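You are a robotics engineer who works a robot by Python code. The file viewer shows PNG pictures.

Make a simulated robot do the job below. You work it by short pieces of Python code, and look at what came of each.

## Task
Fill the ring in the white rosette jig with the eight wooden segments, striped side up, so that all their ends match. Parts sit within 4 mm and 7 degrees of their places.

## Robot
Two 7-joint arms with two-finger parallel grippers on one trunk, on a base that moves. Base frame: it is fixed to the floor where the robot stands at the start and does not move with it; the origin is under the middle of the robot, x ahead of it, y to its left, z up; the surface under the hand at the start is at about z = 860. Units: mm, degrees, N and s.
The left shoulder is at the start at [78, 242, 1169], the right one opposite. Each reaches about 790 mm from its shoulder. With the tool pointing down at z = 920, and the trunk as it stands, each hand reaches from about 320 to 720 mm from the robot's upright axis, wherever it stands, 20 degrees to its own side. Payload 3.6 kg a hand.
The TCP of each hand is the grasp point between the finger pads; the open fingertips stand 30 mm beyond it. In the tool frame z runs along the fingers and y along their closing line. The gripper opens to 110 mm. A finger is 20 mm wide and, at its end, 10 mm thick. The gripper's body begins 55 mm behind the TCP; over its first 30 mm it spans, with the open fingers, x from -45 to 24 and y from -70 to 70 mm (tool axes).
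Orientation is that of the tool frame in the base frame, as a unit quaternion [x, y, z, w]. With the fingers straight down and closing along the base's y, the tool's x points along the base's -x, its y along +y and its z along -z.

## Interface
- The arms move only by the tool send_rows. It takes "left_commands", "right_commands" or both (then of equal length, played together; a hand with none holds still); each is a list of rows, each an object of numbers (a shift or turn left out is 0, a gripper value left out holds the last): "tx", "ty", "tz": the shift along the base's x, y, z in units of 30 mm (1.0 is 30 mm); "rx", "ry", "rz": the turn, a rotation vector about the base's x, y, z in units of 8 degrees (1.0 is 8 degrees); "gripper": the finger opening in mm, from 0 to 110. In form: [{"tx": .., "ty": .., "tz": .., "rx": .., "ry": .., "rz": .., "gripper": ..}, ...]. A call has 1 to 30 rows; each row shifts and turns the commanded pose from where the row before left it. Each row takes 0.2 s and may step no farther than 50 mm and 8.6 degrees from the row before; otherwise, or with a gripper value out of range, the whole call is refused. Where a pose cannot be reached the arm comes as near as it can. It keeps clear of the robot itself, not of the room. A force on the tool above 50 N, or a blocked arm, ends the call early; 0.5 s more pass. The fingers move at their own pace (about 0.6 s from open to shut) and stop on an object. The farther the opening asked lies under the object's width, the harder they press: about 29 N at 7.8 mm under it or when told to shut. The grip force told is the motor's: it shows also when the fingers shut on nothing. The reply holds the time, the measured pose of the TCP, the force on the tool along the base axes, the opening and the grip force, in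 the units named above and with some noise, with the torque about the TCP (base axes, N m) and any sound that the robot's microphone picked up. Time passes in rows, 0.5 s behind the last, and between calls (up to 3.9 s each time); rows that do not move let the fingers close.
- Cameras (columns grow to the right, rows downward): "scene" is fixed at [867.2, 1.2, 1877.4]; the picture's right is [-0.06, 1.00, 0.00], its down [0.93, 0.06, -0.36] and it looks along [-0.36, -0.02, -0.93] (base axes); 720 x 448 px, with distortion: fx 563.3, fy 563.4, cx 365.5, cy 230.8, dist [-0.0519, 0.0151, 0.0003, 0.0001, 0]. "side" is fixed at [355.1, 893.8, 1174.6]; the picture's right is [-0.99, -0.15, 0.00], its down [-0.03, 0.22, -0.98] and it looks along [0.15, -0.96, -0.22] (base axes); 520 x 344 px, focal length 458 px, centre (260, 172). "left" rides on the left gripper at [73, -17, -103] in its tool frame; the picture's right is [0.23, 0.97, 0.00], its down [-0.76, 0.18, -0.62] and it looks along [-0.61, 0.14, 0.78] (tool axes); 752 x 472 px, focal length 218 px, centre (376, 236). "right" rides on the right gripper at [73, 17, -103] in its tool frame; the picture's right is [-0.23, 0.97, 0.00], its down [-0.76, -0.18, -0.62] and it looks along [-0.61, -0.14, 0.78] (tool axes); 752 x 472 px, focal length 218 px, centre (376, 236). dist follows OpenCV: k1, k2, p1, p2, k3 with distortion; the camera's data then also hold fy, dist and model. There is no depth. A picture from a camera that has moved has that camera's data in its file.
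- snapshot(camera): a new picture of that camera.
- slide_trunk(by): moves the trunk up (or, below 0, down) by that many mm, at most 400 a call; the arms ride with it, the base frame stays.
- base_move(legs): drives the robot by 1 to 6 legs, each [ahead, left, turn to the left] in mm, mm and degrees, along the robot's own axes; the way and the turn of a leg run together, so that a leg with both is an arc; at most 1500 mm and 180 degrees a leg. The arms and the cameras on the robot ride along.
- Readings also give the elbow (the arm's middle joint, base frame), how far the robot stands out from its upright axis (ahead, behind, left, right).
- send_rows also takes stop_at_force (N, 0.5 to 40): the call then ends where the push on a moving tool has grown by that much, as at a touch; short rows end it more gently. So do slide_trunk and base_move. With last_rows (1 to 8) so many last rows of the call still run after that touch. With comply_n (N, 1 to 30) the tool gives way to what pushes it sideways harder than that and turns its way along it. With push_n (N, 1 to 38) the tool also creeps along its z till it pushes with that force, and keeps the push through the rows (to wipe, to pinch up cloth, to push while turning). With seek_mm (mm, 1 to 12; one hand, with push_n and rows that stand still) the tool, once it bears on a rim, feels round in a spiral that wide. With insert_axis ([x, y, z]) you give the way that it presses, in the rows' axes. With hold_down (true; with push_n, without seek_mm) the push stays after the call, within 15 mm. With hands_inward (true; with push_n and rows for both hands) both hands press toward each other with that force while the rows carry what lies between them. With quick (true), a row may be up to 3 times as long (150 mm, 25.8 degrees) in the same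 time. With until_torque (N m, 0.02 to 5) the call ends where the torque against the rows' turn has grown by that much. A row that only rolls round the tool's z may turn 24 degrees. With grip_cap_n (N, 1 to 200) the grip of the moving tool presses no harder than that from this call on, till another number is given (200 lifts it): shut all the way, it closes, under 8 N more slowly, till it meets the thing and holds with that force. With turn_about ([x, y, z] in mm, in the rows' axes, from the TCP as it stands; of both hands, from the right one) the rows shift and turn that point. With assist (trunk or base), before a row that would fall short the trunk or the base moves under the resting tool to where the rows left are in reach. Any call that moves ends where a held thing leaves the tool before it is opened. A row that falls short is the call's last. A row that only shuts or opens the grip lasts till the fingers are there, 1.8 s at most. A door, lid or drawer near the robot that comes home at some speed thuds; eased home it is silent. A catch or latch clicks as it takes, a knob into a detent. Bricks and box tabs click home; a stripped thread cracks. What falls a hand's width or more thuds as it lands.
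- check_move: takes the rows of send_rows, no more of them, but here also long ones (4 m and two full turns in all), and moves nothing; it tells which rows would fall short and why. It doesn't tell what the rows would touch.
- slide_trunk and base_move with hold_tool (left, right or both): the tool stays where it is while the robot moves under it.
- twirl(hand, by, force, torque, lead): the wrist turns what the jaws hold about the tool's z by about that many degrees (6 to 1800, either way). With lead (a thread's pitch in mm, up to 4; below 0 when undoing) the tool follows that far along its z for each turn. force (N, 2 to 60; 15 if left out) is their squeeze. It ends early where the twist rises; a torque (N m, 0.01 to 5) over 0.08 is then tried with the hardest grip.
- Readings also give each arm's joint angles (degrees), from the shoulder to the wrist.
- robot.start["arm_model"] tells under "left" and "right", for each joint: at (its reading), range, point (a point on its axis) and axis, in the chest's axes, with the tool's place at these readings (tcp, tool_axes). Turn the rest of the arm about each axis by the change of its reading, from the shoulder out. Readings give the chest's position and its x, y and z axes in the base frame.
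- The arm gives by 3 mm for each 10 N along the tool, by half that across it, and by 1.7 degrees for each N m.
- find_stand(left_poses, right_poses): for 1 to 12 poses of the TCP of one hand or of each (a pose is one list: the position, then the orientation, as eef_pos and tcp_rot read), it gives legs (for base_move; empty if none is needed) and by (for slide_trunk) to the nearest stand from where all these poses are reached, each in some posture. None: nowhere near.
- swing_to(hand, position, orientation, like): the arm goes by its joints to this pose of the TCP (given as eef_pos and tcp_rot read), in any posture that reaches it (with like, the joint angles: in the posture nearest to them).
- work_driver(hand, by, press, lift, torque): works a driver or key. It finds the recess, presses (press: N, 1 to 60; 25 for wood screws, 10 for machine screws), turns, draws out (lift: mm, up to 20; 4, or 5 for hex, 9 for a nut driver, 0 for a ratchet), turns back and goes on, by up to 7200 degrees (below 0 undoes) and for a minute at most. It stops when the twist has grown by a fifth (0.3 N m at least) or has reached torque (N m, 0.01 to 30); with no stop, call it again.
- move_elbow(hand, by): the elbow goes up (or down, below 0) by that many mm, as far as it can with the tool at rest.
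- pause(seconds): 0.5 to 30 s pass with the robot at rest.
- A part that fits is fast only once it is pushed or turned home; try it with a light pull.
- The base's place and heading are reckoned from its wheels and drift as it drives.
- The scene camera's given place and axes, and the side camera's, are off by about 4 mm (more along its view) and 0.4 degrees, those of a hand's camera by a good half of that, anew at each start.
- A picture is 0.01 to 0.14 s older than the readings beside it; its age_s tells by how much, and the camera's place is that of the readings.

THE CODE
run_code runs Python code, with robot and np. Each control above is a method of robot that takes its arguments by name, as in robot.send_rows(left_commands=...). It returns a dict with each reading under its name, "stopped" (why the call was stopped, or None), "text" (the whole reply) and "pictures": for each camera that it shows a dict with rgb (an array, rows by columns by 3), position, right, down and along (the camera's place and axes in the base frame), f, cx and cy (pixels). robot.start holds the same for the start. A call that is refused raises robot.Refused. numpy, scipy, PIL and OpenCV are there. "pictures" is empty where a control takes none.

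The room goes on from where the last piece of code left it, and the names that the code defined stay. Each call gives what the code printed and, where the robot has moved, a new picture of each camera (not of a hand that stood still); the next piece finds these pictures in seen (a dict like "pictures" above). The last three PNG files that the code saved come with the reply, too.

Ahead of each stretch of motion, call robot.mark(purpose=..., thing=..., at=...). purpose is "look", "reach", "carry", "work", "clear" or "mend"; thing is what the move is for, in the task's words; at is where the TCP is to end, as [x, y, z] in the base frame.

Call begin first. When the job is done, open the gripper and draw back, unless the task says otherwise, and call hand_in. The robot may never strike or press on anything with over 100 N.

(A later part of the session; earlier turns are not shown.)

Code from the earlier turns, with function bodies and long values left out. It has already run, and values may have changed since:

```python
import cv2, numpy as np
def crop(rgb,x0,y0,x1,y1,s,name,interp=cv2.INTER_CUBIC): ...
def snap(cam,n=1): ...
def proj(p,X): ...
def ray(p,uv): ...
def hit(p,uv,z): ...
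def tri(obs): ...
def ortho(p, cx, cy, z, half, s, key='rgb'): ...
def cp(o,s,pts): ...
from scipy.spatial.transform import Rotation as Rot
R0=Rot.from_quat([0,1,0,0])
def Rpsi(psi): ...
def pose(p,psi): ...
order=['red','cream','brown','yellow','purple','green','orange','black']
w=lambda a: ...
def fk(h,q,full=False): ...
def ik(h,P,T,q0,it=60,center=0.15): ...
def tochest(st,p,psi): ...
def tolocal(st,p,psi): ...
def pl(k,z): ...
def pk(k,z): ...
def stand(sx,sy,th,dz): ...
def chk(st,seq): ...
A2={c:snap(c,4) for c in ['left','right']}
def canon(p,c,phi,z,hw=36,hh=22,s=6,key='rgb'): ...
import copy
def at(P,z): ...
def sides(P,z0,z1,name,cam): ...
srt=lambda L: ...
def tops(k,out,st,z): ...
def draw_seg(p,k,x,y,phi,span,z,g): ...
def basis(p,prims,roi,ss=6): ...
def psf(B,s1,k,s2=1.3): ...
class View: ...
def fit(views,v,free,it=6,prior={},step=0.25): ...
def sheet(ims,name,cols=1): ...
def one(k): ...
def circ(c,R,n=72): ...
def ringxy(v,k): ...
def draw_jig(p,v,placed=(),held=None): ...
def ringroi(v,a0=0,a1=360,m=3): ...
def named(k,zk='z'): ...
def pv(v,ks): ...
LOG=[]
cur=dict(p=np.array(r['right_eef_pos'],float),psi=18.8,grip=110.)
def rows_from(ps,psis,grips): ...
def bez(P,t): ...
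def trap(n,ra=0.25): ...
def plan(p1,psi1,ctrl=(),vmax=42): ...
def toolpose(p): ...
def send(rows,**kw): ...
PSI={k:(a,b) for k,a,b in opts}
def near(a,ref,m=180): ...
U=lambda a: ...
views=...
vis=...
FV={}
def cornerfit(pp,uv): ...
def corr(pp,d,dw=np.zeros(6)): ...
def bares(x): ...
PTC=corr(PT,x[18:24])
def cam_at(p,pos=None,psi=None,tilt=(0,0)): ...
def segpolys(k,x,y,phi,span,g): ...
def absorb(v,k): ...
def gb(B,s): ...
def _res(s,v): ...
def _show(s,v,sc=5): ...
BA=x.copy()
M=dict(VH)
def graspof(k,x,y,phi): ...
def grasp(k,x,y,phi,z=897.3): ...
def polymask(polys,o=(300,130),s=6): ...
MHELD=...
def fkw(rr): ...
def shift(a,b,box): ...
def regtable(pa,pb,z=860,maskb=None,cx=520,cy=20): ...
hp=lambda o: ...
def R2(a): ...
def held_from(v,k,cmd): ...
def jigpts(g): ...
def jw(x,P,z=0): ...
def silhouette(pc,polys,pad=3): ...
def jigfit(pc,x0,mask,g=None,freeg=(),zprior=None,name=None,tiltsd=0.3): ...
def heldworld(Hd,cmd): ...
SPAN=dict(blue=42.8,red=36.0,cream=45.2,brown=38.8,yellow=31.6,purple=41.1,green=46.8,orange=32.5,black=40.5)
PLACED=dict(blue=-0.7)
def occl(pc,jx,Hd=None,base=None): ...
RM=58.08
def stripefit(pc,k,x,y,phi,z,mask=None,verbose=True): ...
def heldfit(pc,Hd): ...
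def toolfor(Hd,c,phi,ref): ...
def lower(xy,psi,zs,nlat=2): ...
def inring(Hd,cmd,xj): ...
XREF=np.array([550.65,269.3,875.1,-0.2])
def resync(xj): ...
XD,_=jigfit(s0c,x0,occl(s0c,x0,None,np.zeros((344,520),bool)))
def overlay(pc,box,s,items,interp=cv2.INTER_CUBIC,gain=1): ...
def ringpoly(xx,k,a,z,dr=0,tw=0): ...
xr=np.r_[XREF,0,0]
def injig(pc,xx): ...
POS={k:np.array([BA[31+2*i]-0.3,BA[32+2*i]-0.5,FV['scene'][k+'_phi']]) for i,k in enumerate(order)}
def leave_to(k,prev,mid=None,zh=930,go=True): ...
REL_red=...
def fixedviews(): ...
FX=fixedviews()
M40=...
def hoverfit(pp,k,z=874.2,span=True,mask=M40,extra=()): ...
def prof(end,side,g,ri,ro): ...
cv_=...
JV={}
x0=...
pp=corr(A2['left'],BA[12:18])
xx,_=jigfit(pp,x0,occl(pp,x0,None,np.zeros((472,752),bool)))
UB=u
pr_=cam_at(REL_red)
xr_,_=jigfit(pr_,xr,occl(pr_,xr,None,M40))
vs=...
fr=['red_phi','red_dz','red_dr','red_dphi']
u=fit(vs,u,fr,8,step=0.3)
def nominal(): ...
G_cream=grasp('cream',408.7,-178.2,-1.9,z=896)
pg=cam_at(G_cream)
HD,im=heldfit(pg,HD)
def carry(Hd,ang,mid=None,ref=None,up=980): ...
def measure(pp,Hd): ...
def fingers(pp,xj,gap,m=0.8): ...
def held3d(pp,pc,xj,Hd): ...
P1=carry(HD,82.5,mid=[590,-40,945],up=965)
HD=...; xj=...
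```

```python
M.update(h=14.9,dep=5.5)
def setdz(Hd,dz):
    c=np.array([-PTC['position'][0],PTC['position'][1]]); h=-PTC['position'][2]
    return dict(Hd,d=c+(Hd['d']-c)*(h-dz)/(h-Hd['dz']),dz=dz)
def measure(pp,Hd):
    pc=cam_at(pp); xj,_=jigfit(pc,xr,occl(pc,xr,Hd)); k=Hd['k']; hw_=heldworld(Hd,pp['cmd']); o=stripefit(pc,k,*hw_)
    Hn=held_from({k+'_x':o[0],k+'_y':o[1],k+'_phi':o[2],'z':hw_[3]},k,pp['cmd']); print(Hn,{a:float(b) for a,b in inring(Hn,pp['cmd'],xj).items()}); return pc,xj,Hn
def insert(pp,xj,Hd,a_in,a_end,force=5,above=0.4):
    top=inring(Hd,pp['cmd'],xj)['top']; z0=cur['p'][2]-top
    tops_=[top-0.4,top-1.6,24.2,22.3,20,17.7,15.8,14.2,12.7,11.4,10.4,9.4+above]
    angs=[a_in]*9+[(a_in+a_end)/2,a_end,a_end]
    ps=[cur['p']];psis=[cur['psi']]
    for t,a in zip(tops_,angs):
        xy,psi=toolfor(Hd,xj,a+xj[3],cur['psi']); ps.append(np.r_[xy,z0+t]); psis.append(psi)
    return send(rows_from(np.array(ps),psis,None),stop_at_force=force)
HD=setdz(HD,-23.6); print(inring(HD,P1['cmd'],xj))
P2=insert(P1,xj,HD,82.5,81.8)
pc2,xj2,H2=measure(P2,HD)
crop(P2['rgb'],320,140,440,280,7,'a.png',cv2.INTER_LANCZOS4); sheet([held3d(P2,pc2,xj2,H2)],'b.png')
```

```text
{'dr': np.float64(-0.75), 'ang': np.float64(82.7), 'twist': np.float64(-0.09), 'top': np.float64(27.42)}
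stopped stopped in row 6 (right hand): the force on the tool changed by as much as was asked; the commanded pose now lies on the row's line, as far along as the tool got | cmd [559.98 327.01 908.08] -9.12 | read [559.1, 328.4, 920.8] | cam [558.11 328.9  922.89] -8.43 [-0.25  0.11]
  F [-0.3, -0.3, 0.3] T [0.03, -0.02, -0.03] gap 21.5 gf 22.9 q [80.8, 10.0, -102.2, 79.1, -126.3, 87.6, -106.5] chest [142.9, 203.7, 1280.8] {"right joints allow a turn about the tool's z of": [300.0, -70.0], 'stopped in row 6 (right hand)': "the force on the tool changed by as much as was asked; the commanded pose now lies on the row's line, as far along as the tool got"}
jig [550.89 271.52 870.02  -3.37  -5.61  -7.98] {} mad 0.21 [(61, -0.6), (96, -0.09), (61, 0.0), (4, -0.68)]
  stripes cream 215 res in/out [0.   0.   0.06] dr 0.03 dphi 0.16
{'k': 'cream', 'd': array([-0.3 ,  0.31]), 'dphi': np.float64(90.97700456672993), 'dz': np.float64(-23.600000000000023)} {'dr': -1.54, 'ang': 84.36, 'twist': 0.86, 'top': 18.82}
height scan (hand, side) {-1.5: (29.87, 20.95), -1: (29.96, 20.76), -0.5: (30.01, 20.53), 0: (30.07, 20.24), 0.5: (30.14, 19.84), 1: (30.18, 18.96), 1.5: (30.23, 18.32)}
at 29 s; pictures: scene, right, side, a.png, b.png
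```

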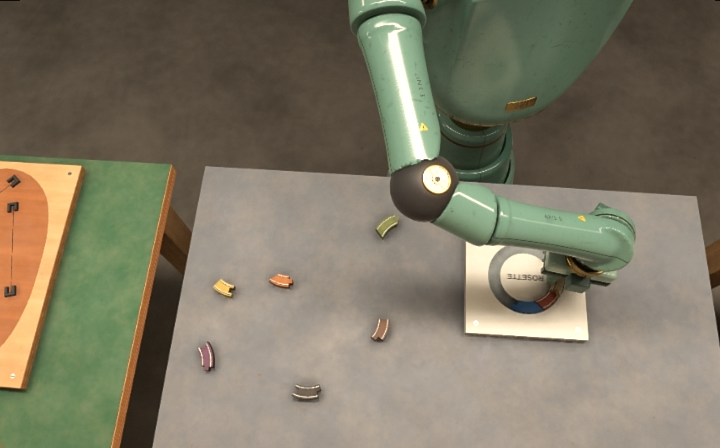

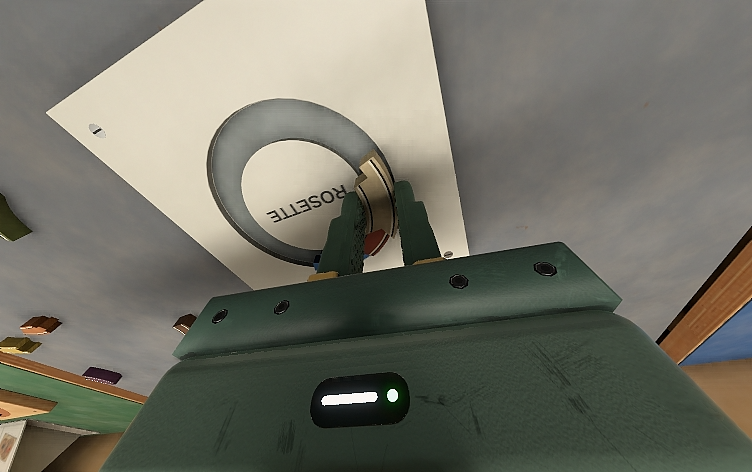

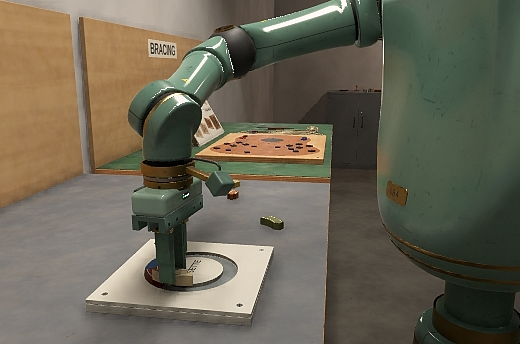

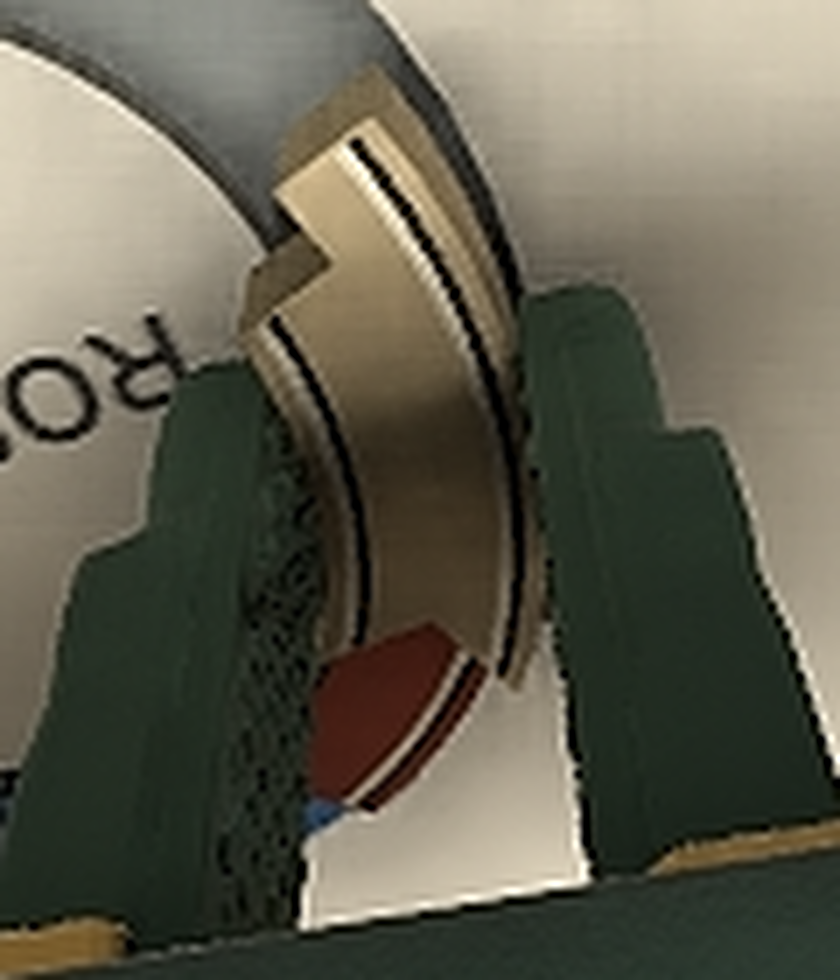

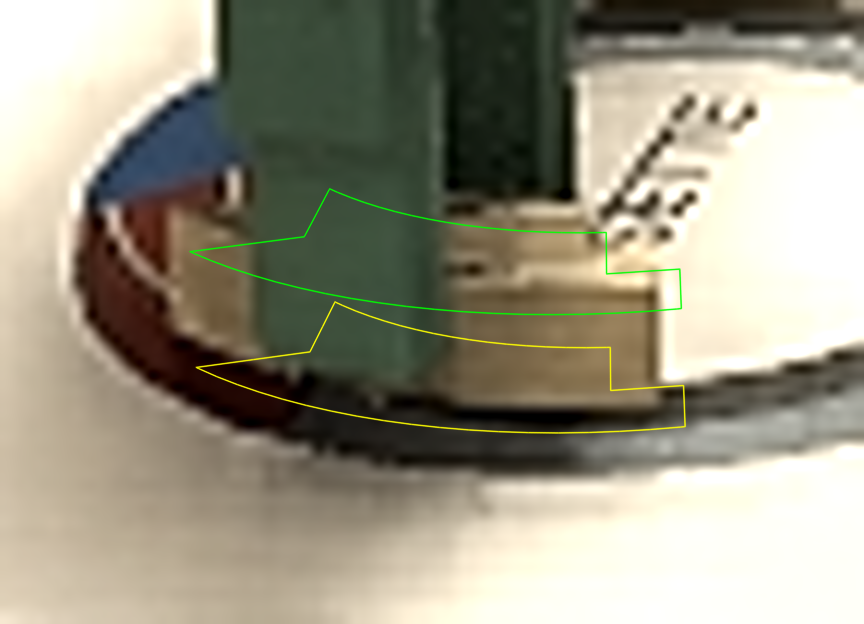

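```python
def afterstop(pp,prev):
    tp,psi,_=toolpose(pp); tp0,psi0,_=toolpose(prev)
    cur['p']=prev['cmd']['p']+0.5*(np.array(pp['r']['right_eef_pos'])-prev['r']['right_eef_pos'])+0.5*(tp-tp0); cur['psi']=prev['cmd']['psi']+near(psi-psi0,0,360); pp['cmd']=copy.deepcopy(cur)
afterstop(P2,P1); print(cur)
pc2,xj2,H2=measure(P2,HD); im=held3d(P2,pc2,xj2,H2)
FX=fixedviews()
ir=inring(H2,P2['cmd'],xj2)
Z=np.zeros(6)
items=[(ringpoly(Z,'red',40.7,9.4,0,-0.8),(0,255,255)),(ringpoly(Z,'cream',ir['ang'],ir['top'],ir['dr'],ir['twist']),(0,255,0)),(ringpoly(Z,'cream',ir['ang'],ir['top']-14.9,ir['dr'],ir['twist']),(255,255,0))]
ims=[]
for pc_,hw,s in [(injig(pc2,xj2),36,8),(FX['side'],24,12),(FX['scene'],18,16),(FX['left'],24,12)]:
    uv=proj(pc_,[*(58*U(60)),10]); ims.append(overlay(pc_,(int(uv[0])-hw,max(0,int(uv[1])-hw),int(uv[0])+hw,int(uv[1])+hw),s,items,gain=1.4))
sheet(ims,'a.png',2)
```

```text
{'p': array([559.43, 326.09, 920.86]), 'psi': np.float64(-8.361869315967141), 'grip': 15}
jig [551.67 269.68 873.96  -0.14   0.18  -0.11] {} mad 0.10 [(145, -0.0), (154, -0.1), (64, 0.0), (45, 0.1), (65, 0.0)]
  stripes cream 215 res in/out [0.   0.   0.06] dr 0.03 dphi 0.16
{'k': 'cream', 'd': array([-0.3 ,  0.31]), 'dphi': np.float64(90.97700456495554), 'dz': np.float64(-23.600000000000023)} {'dr': -0.82, 'ang': 82.61, 'twist': 0.15, 'top': 23.1}
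height scan (hand, side) {-1.5: (24.81, 16.3), -1: (24.49, 15.7), -0.5: (24.23, 14.17), 0: (24.09, 11.52), 0.5: (23.99, 10.95), 1: (23.89, 11.16), 1.5: (23.88, 11.46)}
jig [549.72 270.18 878.28  -0.13  -0.23   0.01] {} mad 0.10 [(34, 0.11), (22, 0.05), (59, 0.0), (72, 0.01), (5, 0.1)]
at 29 s; pictures: a.png
```

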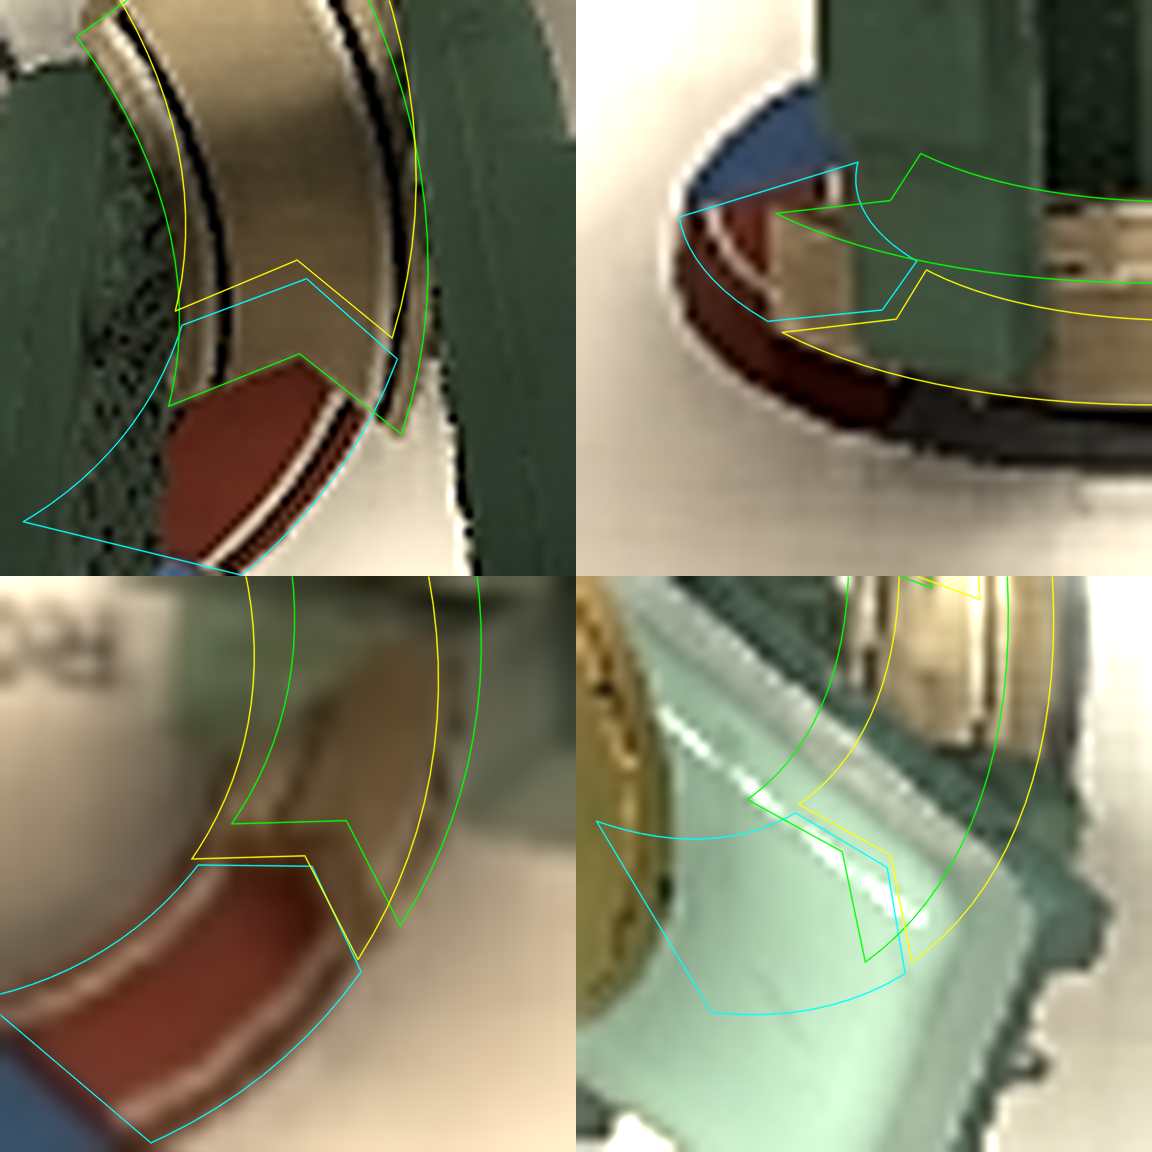

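```python
def tool_in_jig(pp,xj):
    Rj=Rot.from_euler('zyx',[xj[3],xj[5],xj[4]],degrees=True)
    return Rj.inv().apply(pp['cmd']['p']-xj[:3])+XREF[:3],(Rj.inv()*Rpsi(pp['cmd']['psi'])*R0.inv()).as_euler('zyx',degrees=True)
for i,q in enumerate(LOG):
    f_=fkw(q['r']); s=''
    if np.linalg.norm(q['cmd']['p'][:2]-XREF[:2])<80:
        pc=cam_at(q); xx,_=jigfit(pc,xr,occl(pc,xr,HD,MHELD|M40)); t=tool_in_jig(q,xx); s='vis-fk %s %s'%(t[0]-f_[0],t[1]-f_[1])
    print(i,q['r']['time_s'],'cmd',q['cmd']['p'],round(q['cmd']['psi'],2),'fk',*f_,'fk-cmd',f_[0]-q['cmd']['p'],s,q['r']['right_elbow'])
```

```text
0 7.5 cmd [552.11  37.46 935.  ] -43.1 fk [552.36  38.55 933.93] [-43.1   -0.12  -0.18] fk-cmd [ 0.25  1.09 -1.07]  [473.2, -218.4, 1228.7]
1 9.3 cmd [554.56  35.63 897.3 ] -43.0 fk [554.55  38.48 896.73] [-43.02   0.02  -0.2 ] fk-cmd [-0.    2.85 -0.57]  [478.6, -215.0, 1212.6]
jig [550.59 269.69 875.17  -0.34   0.03   0.08] {} mad 0.10 [(141, -0.0), (148, 0.0), (23, -0.0), (47, -0.01), (65, -0.0), (37, -0.0)]
2 12.2 cmd [595.7  307.02 922.  ] -48.94 fk [595.3  307.74 922.21] [-48.79  -0.01   0.05] fk-cmd [-0.4   0.71  0.21] vis-fk [ 0.17 -0.81 -0.24] [ 0.18 -0.07 -0.09] [533.9, 35.5, 1190.9]
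jig [550.71 269.05 875.06  -0.08   0.1   -0.1 ] {} mad 0.10 [(137, -0.1), (143, -0.0), (24, -0.0), (47, -0.1), (66, -0.0), (26, -0.0)]
3 14.1 cmd [594.31 307.33 908.  ] -49.94 fk [594.42 309.12 907.94] [-50.    0.1  -0. ] fk-cmd [ 0.11  1.79 -0.06] vis-fk [-0.17 -1.42 -0.05] [ 0.14 -0.   -0.1 ] [531.2, 38.1, 1183.6]
jig [551.36 267.98 874.44  -1.27   0.17  -0.28] {} mad 0.10 [(137, -0.1), (143, -0.0), (24, -0.0), (47, -0.0), (67, -0.0), (25, 0.1)]
4 15.2 cmd [595.6 305.3 907.4] -51.72 fk [595.   308.66 908.24] [-50.64   0.26  -0.09] fk-cmd [-0.59  3.36  0.84] vis-fk [-0.8  -0.96 -0.51] [ 0.19  0.02 -0.08] [531.2, 38.1, 1183.6]
jig [551.72 267.79 875.75  -0.37   0.12  -0.4 ] {} mad 0.10 [(136, -0.1), (142, -0.0), (25, -0.0), (48, -0.1), (67, 0.0), (24, 0.1)]
5 16.5 cmd [595.41 305.71 908.8 ] -51.53 fk [594.78 308.16 907.86] [-51.39   0.45  -0.04] fk-cmd [-0.63  2.46 -0.94] vis-fk [-0.46 -0.59 -0.09] [ 0.23 -0.05 -0.08] [531.2, 38.1, 1183.6]
jig [550.11 270.2  874.52  -0.22   0.12  -0.41] {} mad 0.10 [(137, -0.1), (142, -0.0), (25, 0.0), (47, -0.1), (67, 0.0), (25, -0.0)]
6 17.1 cmd [594.23 307.35 907.78] -51.37 fk [595.45 307.83 908.62] [-51.39   0.37  -0.01] fk-cmd [1.22 0.48 0.84] vis-fk [-0.58 -1.13 -0.66] [ 0.25  0.05 -0.11] [532.4, 41.1, 1185.9]
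7 21.0 cmd [ 408.55 -176.29  930.  ] -91.6 fk [ 408.49 -175.22  930.82] [-91.45  -0.03   0.38] fk-cmd [-0.06  1.07  0.82]  [249.1, -329.8, 1309.6]
8 22.8 cmd [ 408.25 -178.19  896.  ] -91.9 fk [ 407.85 -177.31  896.07] [-91.86   0.09   0.39] fk-cmd [-0.4   0.88  0.07]  [279.2, -329.8, 1295.9]
jig [551.34 269.87 874.5   -0.1    0.18  -0.08] {} mad 0.10 [(141, -0.0), (144, -0.1), (58, 0.0), (45, 0.1), (67, 0.0)]
9 27.5 cmd [558.99 326.4  925.7 ] -8.31 fk [558.78 327.65 927.77] [-8.36  0.04 -0.15] fk-cmd [-0.21  1.25  2.07] vis-fk [-0.5  -1.64 -1.67] [ 0.15  0.04 -0.03] [538.4, 54.6, 1201.3]
jig [551.67 269.68 873.98  -0.14   0.18  -0.12] {} mad 0.10 [(139, -0.0), (144, -0.1), (57, -0.0), (45, 0.1), (65, 0.0)]
10 29.2 cmd [559.43 326.09 920.86] -8.36 fk [558.61 327.62 922.88] [-8.34  0.16 -0.18] fk-cmd [-0.82  1.52  2.03] vis-fk [-0.23 -1.74 -1.1 ] [ 0.12 -0.03 -0.01] [534.0, 53.6, 1198.0]
at 29 s; pictures: none, as the robot has not moved
```

```python
_send=send
def send(rows,**kw):
    prev=LOG[-1]; prev=dict(prev,cmd=copy.deepcopy(cur)); pp=_send(rows,**kw)
    if pp['r']['stopped']: afterstop(pp,prev)
    return pp
def steps(pp,xj,Hd,seq,force=5,dr=0,still=0):
    top=inring(Hd,pp['cmd'],xj)['top']; z0=cur['p'][2]-top; ps=[cur['p']];psis=[cur['psi']]
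    for t,a in seq:
        xy,psi=toolfor(Hd,xj,a+xj[3],cur['psi']); ps.append(np.r_[xy+dr*U(a),z0+t]); psis.append(psi)
    return send(rows_from(np.array(ps),psis,None)+[{}]*still,stop_at_force=force)
HD=H2
robot.mark(purpose='mend',thing='cream wooden segment',at=[558,327,914])
P3=steps(P2,xj2,HD,[(23.8,84.4),(23.0,84.6),(21,84.6),(19,84.6),(17.4,84.6),(16.2,84.6)])
pc3,xj3,HD=measure(P3,HD)
```

```text
stopped None | cmd [557.54 327.14 913.96] -6.52 | read [556.1, 329.5, 916.4] | cam [555.73 329.32 917.36] -6.53 [-0.22  0.19]
  F [-0.5, 0.4, -1.0] T [0.04, -0.02, -0.02] gap 21.5 gf 23.2 q [80.4, 9.6, -102.7, 78.8, -126.4, 86.9, -107.7] chest [143.2, 203.8, 1280.8] {"right joints allow a turn about the tool's z of": [300.0, -70.0]}
jig [552.16 269.39 872.04  -0.11   0.2   -0.12] {} mad 0.10 [(143, -0.0), (153, -0.1), (62, -0.05), (44, 0.1), (64, -0.0)]
  stripes cream 215 res in/out [-0.    0.    0.05] dr -0.01 dphi 0.01
{'k': 'cream', 'd': array([-0.3,  0.3]), 'dphi': np.float64(90.98980692106446), 'dz': np.float64(-23.600000000000023)} {'dr': 0.23, 'ang': 85.08, 'twist': -0.49, 'top': 18.1}
at 31 s; pictures: scene, right, side
```

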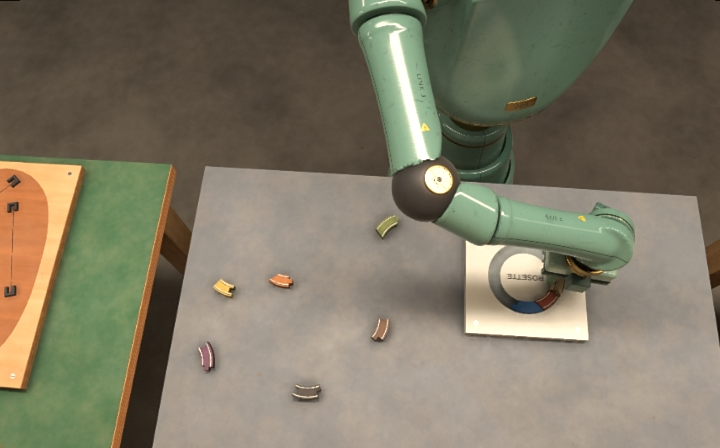

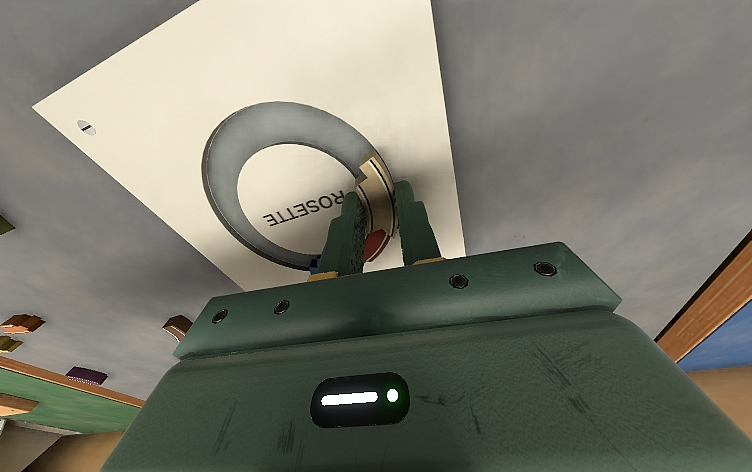

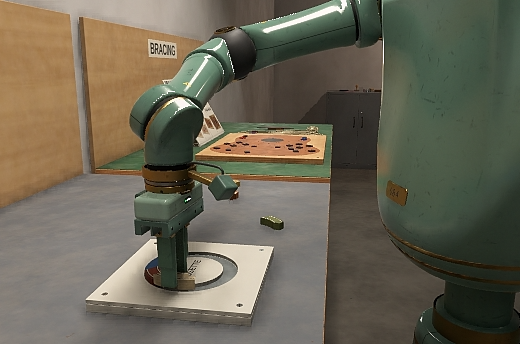

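```python
robot.mark(purpose='carry',thing='cream wooden segment',at=[560,327,908])
P4=steps(P3,xj3,HD,[(16.7,84.7),(15.3,84.6),(14,84.6),(12.8,84.6),(11.8,84.2),(11.2,83.4),(10.9,82.6),(10.6,82.0)])
pc4,xj4,H4=measure(P4,HD)
crop(P4['rgb'],320,140,440,280,7,'a.png',cv2.INTER_LANCZOS4)
```

```text
stopped stopped in row 6 (right hand): the force on the tool changed by as much as was asked; the commanded pose now lies on the row's line, as far along as the tool got | cmd [560.6  326.54 906.46] -9.1 | read [558.7, 329.9, 912.0] | cam [556.96 328.92 911.47] -6.63 [-0.27  0.04]
  F [0.0, -0.6, 0.5] T [-0.06, 0.01, -0.01] gap 21.5 gf 23.6 q [79.9, 9.3, -102.9, 77.9, -126.3, 86.3, -107.9] chest [143.0, 203.7, 1280.8] {"right joints allow a turn about the tool's z of": [300.0, -70.0], 'stopped in row 6 (right hand)': "the force on the tool changed by as much as was asked; the commanded pose now lies on the row's line, as far along as the tool got"}
jig [553.15 269.69 872.3   -0.14   0.22  -0.09] {} mad 0.10 [(142, -0.0), (152, -0.1), (59, -0.0), (42, 0.11), (62, 0.0)]
  stripes cream 215 res in/out [-0.    0.    0.06] dr -0.00 dphi 0.01
{'k': 'cream', 'd': array([-0.3,  0.3]), 'dphi': np.float64(91.00131074700943), 'dz': np.float64(-23.600000000000023)} {'dr': 0.02, 'ang': 84.17, 'twist': 0.36, 'top': 12.68}
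at 32 s; pictures: scene, right, side, a.png
```

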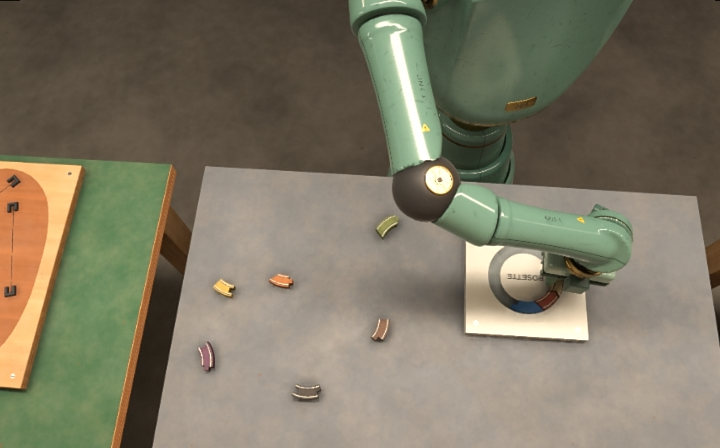

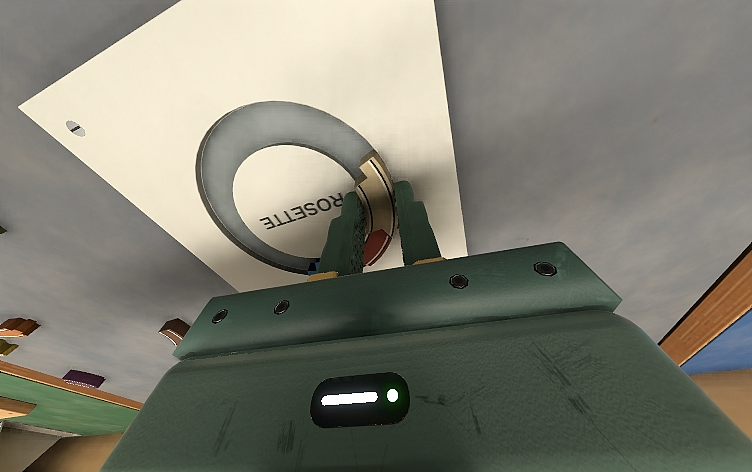

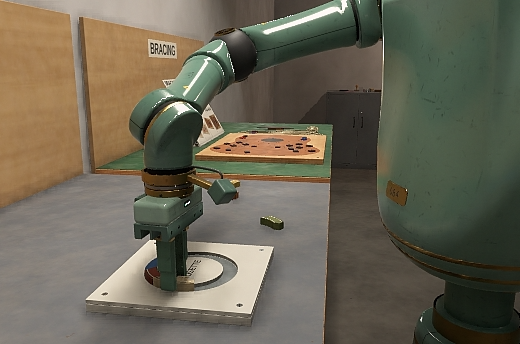

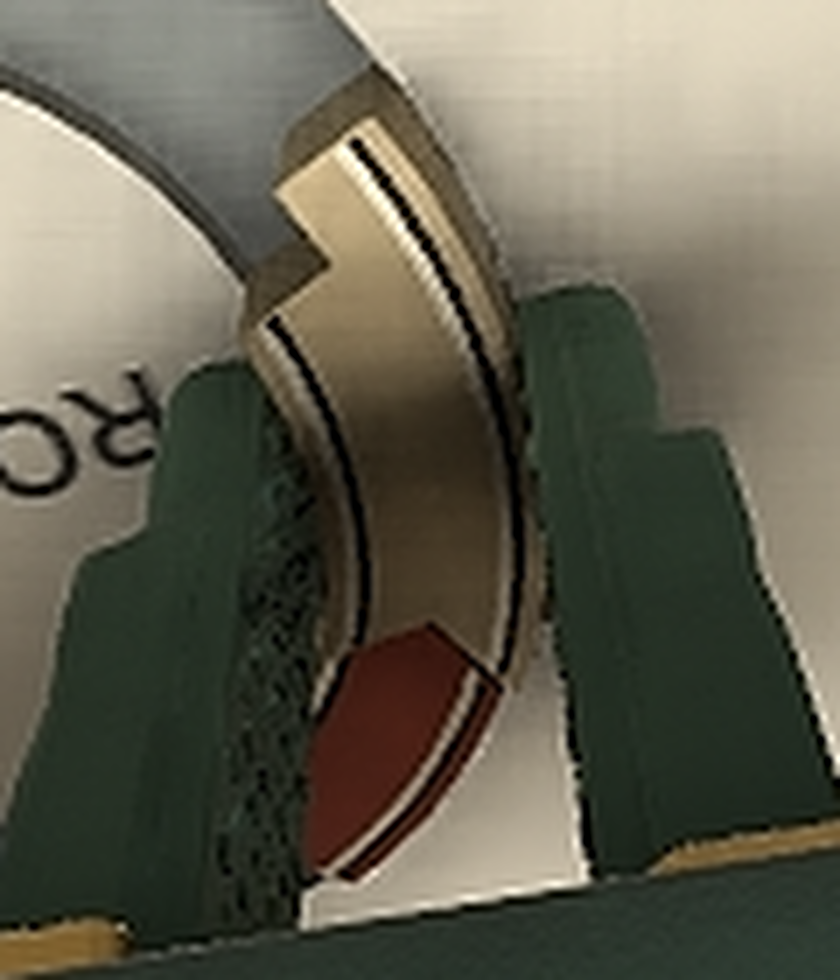

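```python
def steps(pp,xj,Hd,seq,force=5,dr=0,still=0):
    top=inring(Hd,pp['cmd'],xj)['top']; z0=cur['p'][2]-top; ps=[cur['p']];psis=[cur['psi']]
    for t,a in seq:
        xy,psi=toolfor(Hd,xj,a+xj[3],cur['psi']); ps.append(np.r_[xy+dr*U(a),z0+t]); psis.append(psi)
    return send(rows_from(np.array(ps),psis,None)+[{}]*still,**({} if force is None else dict(stop_at_force=force)))
P5=steps(P4,xj4,H4,[(12.4,83.5),(12.0,82.8),(11.6,82.1)],force=None,still=2)
pc5,xj5,H5=measure(P5,H4)
crop(P5['rgb'],320,140,440,280,7,'a.png',cv2.INTER_LANCZOS4); sheet([held3d(P5,pc5,xj5,H5)],'b.png')
```

```text
stopped None | cmd [561.52 326.85 907.73] -9.05 | read [559.1, 329.1, 910.6] | cam [557.32 328.99 910.73] -9.27 [-0.36  0.21]
  F [0.0, -1.1, 0.3] T [-0.01, -0.02, 0.02] gap 21.5 gf 23.2 q [79.6, 9.2, -102.7, 77.3, -126.6, 86.6, -105.8] chest [143.3, 203.7, 1280.9] {'left_mean force': [0.28, -0.06, 0.04], 'right_mean force': [0.04, -0.87, 0.39], "right joints allow a turn about the tool's z of": [300.0, -70.0]}
jig [554.34 269.59 872.35   0.03   0.4   -0.14] {} mad 0.10 [(140, -0.0), (151, -0.1), (59, -0.0), (45, 0.1), (60, 0.0)]
  stripes cream 215 res in/out [-0.    0.    0.05] dr -0.00 dphi 0.01
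{'k': 'cream', 'd': array([-0.3 ,  0.29]), 'dphi': np.float64(91.01566860556855), 'dz': np.float64(-23.600000000000023)} {'dr': -0.06, 'ang': 83.11, 'twist': -1.17, 'top': 11.36}
height scan (hand, side) {-1.5: (23.35, 25.97), -1: (23.1, 24.73), -0.5: (22.83, 23.98), 0: (22.59, 23.44), 0.5: (22.51, 22.19), 1: (22.45, 20.3), 1.5: (22.48, 19.09)}
at 33 s; pictures: scene, side, a.png, b.png
```

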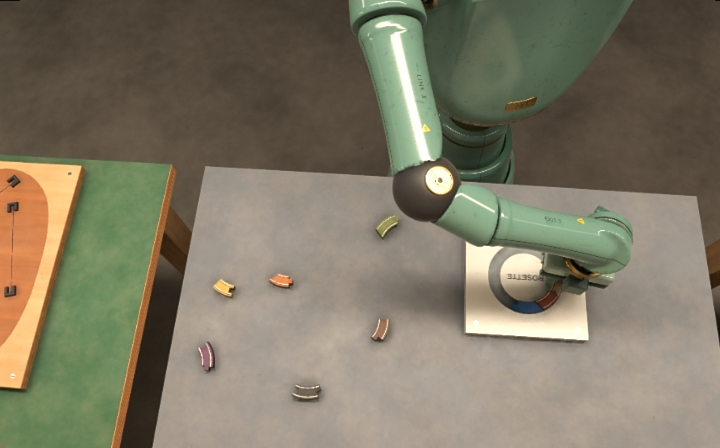

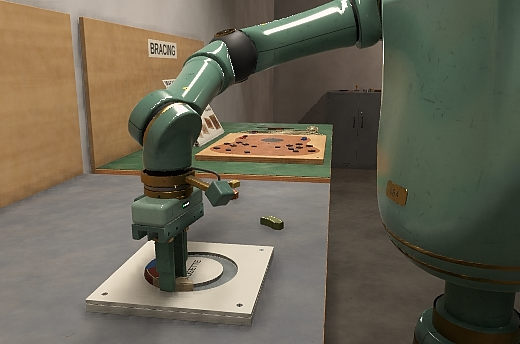

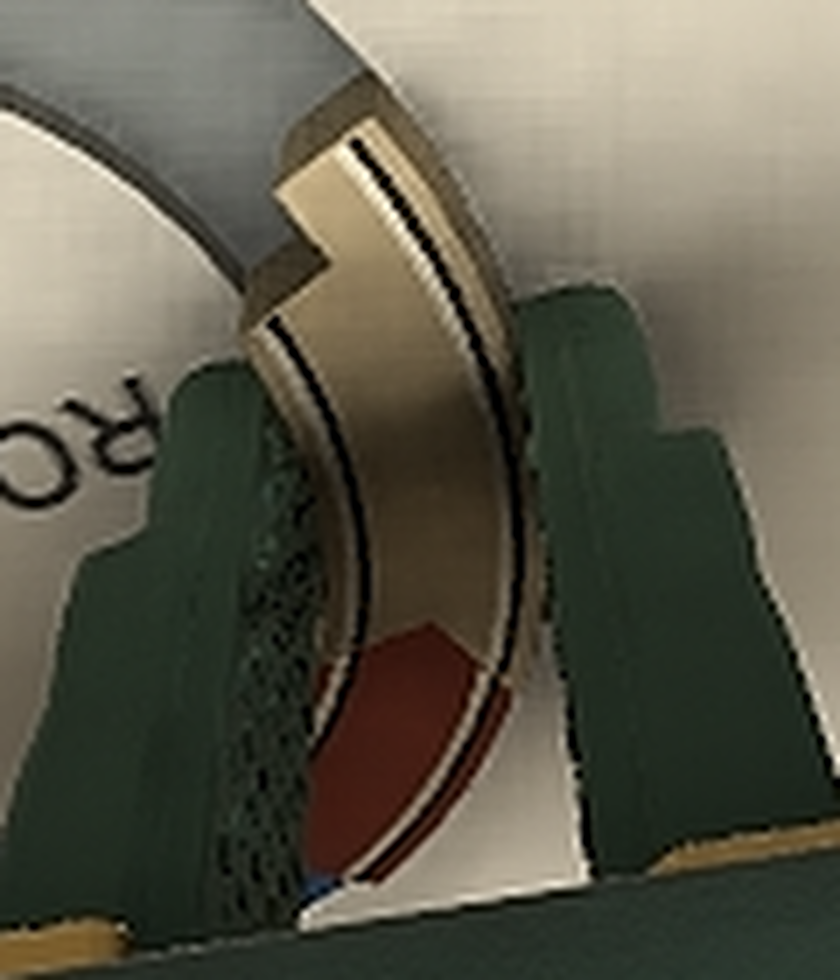

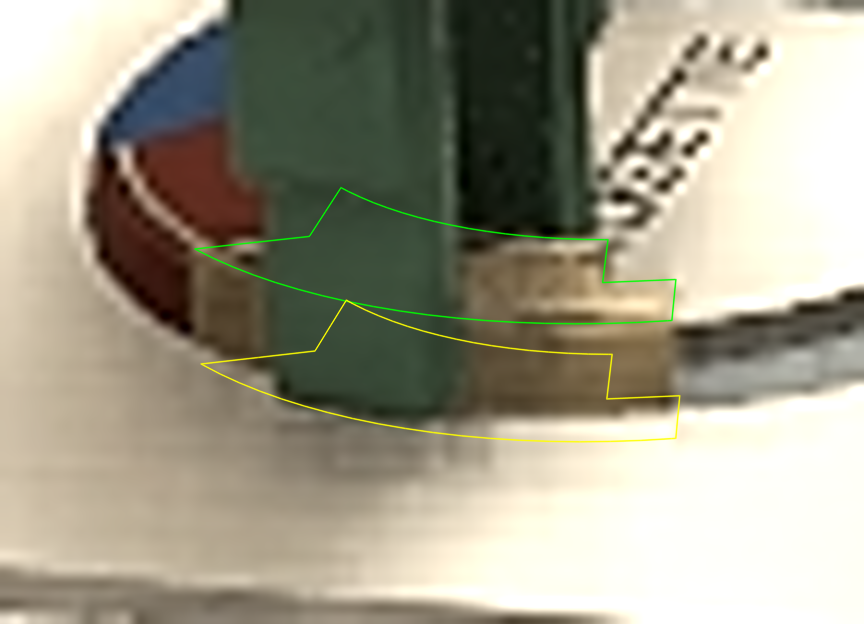

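```python
P6=steps(P5,xj5,H5,[(11.0,82.3),(10.3,81.8),(9.4,81.8)],force=None,still=2)
pc6,xj6,H6=measure(P6,H5)
crop(P6['rgb'],320,140,440,280,7,'a.png',cv2.INTER_LANCZOS4)
```

```text
stopped None | cmd [562.85 326.74 905.77] -9.19 | read [559.1, 328.8, 907.8] | cam [557.92 330.53 908.91] -9.24 [-0.47  0.27]
  F [-0.7, -1.1, 1.4] T [-0.03, 0.04, 0.04] gap 21.5 gf 23.0 q [79.4, 9.1, -102.7, 76.8, -126.4, 86.4, -106.1] chest [143.1, 203.6, 1280.9] {'left_mean force': [-0.14, 0.15, 0.03], 'right_mean force': [-0.8, -0.89, 0.81], "right joints allow a turn about the tool's z of": [300.0, -70.0]}
jig [554.74 269.33 872.19  -0.12   0.38  -0.24] {} mad 0.10 [(138, -0.0), (152, -0.1), (58, -0.1), (44, 0.1), (59, 0.0)]
  stripes cream 215 res in/out [-0.    0.    0.05] dr 0.00 dphi 0.01
{'k': 'cream', 'd': array([-0.3,  0.3]), 'dphi': np.float64(91.02348825758278), 'dz': np.float64(-23.600000000000023)} {'dr': 0.2, 'ang': 82.37, 'twist': -0.42, 'top': 9.57}
at 35 s; pictures: scene, side, a.png
```

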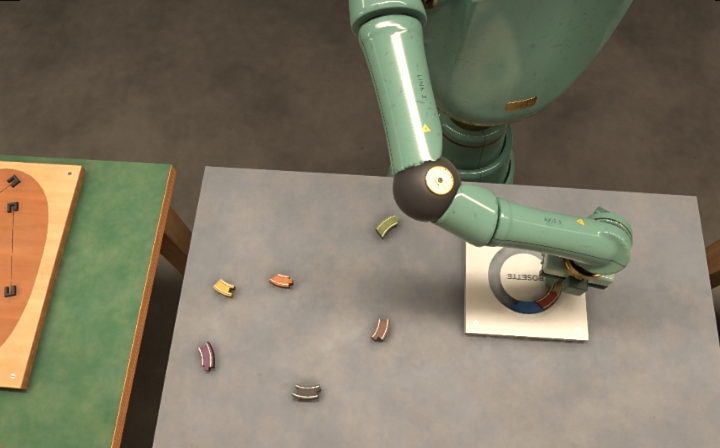

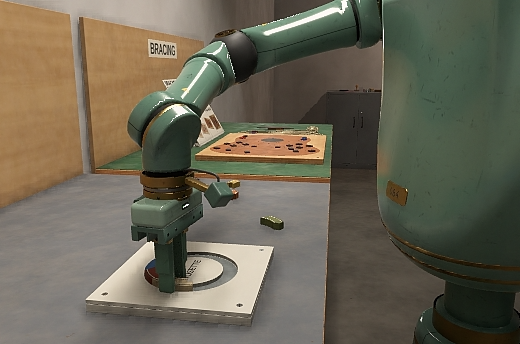

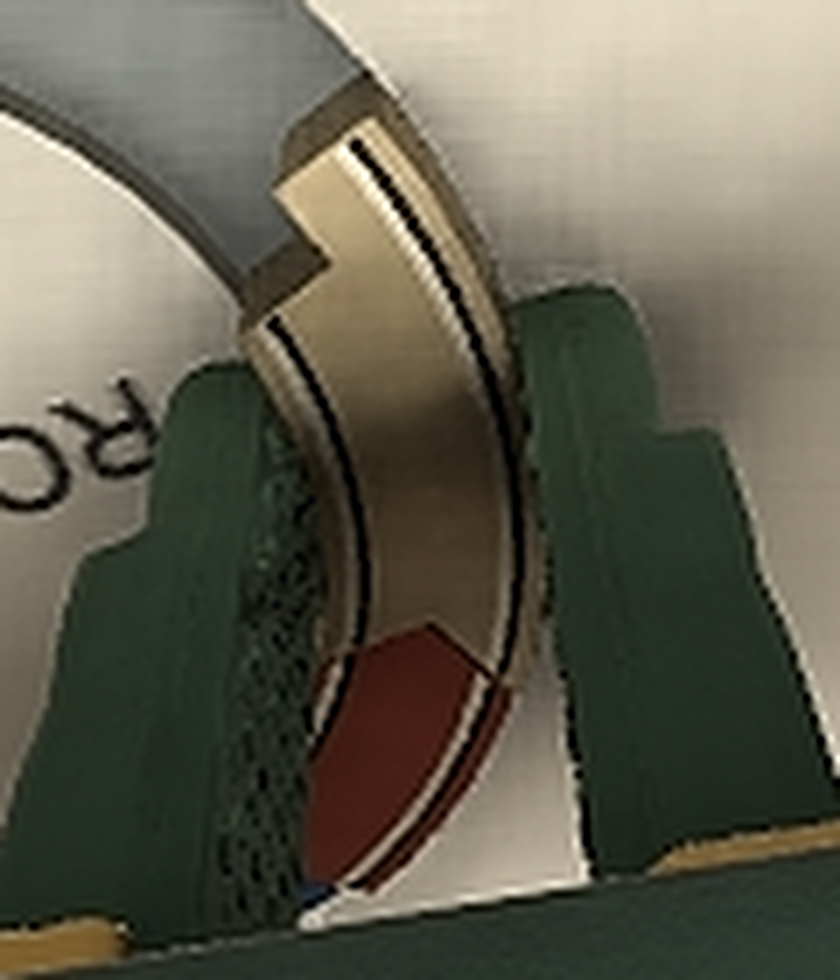

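```python
PLACED['cream']=82.3; resync(xj6)
REL,H_=leave_to('brown','cream')
V_,im=hoverfit(H_,'brown',extra=['step'])
def ringfit(ks,FX,extra=()):
    u=dict(M,jx=0,jy=0,jz=0)
    for k in PLACED: u.update({k+'_phi':PLACED[k],k+'_span':SPAN[k],k+'_dz':0,k+'_dr':0,k+'_dphi':0,k+'_e0':0,k+'_e1':0})
    pl_=[k for k in PLACED if k!='blue']; o={}
    for k in ks:
        i=order.index(k); nb=[q for q in order[max(0,i-1):i+2] if q in pl_]
        vs=[View(pp,lambda p,v:draw_jig(p,v,nb),u,mask=m,pad=2,ss=10,roif=ringroi(u,PLACED[k]-SPAN[k]/2-8,PLACED[k]+SPAN[k]/2+8,1)) for pp,m in [(pp,None) for pp in FX.values()]+list(extra)
            if 6<proj(pp,[*(58*U(PLACED[k])),9])[1]]
        fr=[k+a for a in('_phi','_dz','_dr','_dphi')]; u=fit(vs,u,fr,6,step=0.3); pv(u,fr); o[k]=[u[a] for a in fr]
    return o
FX=fixedviews(); ringfit(['red','cream'],FX); sheet([im],'a.png')
```

```text
13 [[0.0, 0.0, 0.0], [0.3, -0.8, 6.6], [3.8, -11.6, 22.7], [13.2, -39.8, 37.6]] every row is in reach
stopped None | cmd [558.83 326.69 908.27] -9.27 | read [559.0, 328.6, 907.4] | cam [558.97 328.65 908.82] -9.84 [-0.34  0.3 ]
  F [0.9, 0.8, 1.0] T [0.02, -0.03, -0.04] gap 39.6 gf 0.1 q [79.3, 9.2, -102.6, 76.9, -126.5, 86.4, -105.6] chest [143.3, 203.7, 1280.8] {'left_mean force': [-0.19, 0.07, 0.0], 'right_mean force': [-0.52, -0.31, 1.17], "right joints allow a turn about the tool's z of": [300.0, -70.0]}
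stopped None | cmd [663.65   9.76 930.  ] -16.25 | read [665.8, 11.4, 929.6] | cam [665.55  11.94 929.35] -16.56 [-0.2   0.43]
  F [-0.5, -0.1, 0.1] T [0.01, 0.0, 0.0] gap 39.6 gf 0.1 q [85.0, 57.0, -106.5, 92.8, -118.8, 78.4, -129.1] chest [143.3, 203.7, 1280.8] {"right joints allow a turn about the tool's z of": [330.0, -40.0]}
{'brown_x': 662.08, 'brown_y': 10.94, 'brown_phi': 74.59, 'brown_span': 36.2, 'sd': 7.49, 'step': 4.15, 'rms': 8.92}
jig [550.79 269.72 875.69  -0.14  -0.13   0.01] {} mad 0.10 [(27, -0.1), (36, -0.1), (84, 0.0), (74, -0.0), (18, 0.0)]
{'red_phi': 40.56, 'red_dz': -0.28, 'red_dr': -0.16, 'red_dphi': 0.15, 'rms': 5.32}
{'cream_phi': 81.96, 'cream_dz': -0.4, 'cream_dr': -0.02, 'cream_dphi': -0.2, 'rms': 5.79}
at 38 s; pictures: scene, right, side, a.png
```

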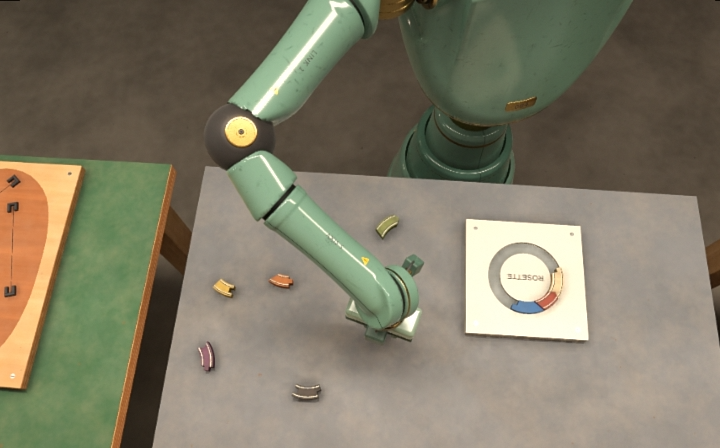

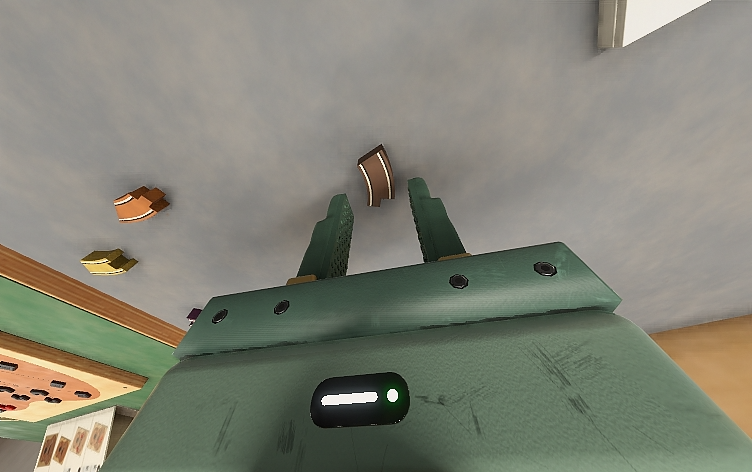

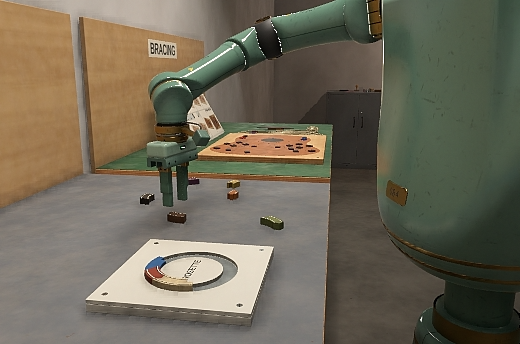

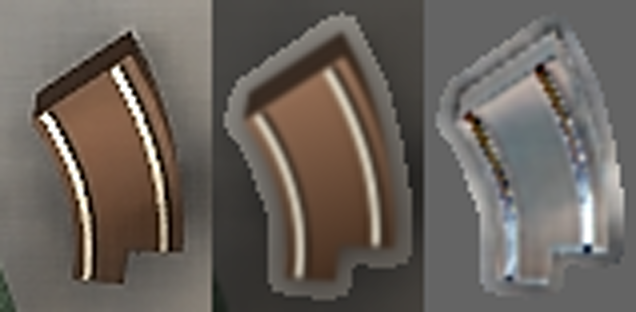

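```python
PLACED.update(red=40.56,cream=82.05)
def tiltnow():
    pp=LOG[-1]; return (toolpose(pp)[2]+fkw(pp['r'])[1][[2,1]])/2
def grasp(k,x,y,phi,z=897.0,level=(0,0)):
    xy,psi=graspof(k,x,y,phi); psi=near(psi,cur['psi'])
    ps,psis=plan([*xy,z],psi,ctrl=[[*xy,cur['p'][2]-12]],vmax=13)
    rows=rows_from(ps,psis,None)
    for row in rows: row.update(rx=float(level[0]/8/len(rows)),ry=float(level[1]/8/len(rows)))
    robot.mark(purpose='reach',thing=k+' wooden segment',at=[float(xy[0]),float(xy[1]),float(z)])
    return send(rows+[dict(gripper=15)])
def gripfit(pp,k,dz=-23.):
    pc=cam_at(pp); dphi=near(POS[k][2]-pp['cmd']['psi'],0,360); Hd=dict(k=k,d=np.array([0,0.4*np.sign(dphi)]),dphi=dphi,dz=dz)
    hx,hy,hphi,hz=heldworld(Hd,pp['cmd']); v=dict(M,z=hz,**{k+'_x':hx,k+'_y':hy,k+'_phi':hphi,k+'_span':SPAN[k],k+'_e0':0,k+'_e1':0}); fr=[k+'_'+a for a in('x','y','phi')]
    for st_ in(0.8,0.3):
        vw=View(pc,named(k),v,mask=MHELD,pad=4,ss=12); v=fit([vw],v,fr,8,step=st_)
    u=dict(v)
    for rep in range(2): u=fit([vw],u,[k+'_e0',k+'_e1'],4,step=0.3); absorb(u,k); u=fit([vw],u,fr,4,step=0.25)
    pv(u,fr+[k+'_span'])
    u[fr[0]],u[fr[1]],u[fr[2]]=stripefit(pc,k,*[u[a] for a in fr],hz)
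    Hd=held_from(u,k,pp['cmd']); print(Hd); return Hd,vw.show(u,4)
print(tiltnow())
G_=grasp('brown',V_['brown_x'],V_['brown_y'],74.3,level=(0.28,-0.3))
HD,im=gripfit(G_,'brown'); sheet([im],'a.png')
```

```text
[-0.19  0.39]
stopped None | cmd [661.96  10.51 897.  ] -15.7 | read [662.7, 11.9, 896.4] | cam [661.99  12.31 897.38] -15.91 [0.16 0.02]
  F [-0.2, 0.7, 0.0] T [0.03, 0.01, -0.03] gap 21.8 gf 23.1 q [80.7, 55.4, -106.4, 90.3, -119.2, 73.6, -127.7] chest [143.2, 203.5, 1280.9] {"right joints allow a turn about the tool's z of": [330.0, -50.0]}
{'brown_x': 662.83, 'brown_y': 10.68, 'brown_phi': 73.57, 'brown_span': 36.27, 'rms': 16.43}
  stripes brown 165 res in/out [ 0.03 -0.04  0.07] dr 0.01 dphi 0.37
{'k': 'brown', 'd': array([0.8 , 0.42]), 'dphi': np.float64(89.64471563607846), 'dz': np.float64(-23.0)}
at 40 s; pictures: scene, right, side, a.png
```

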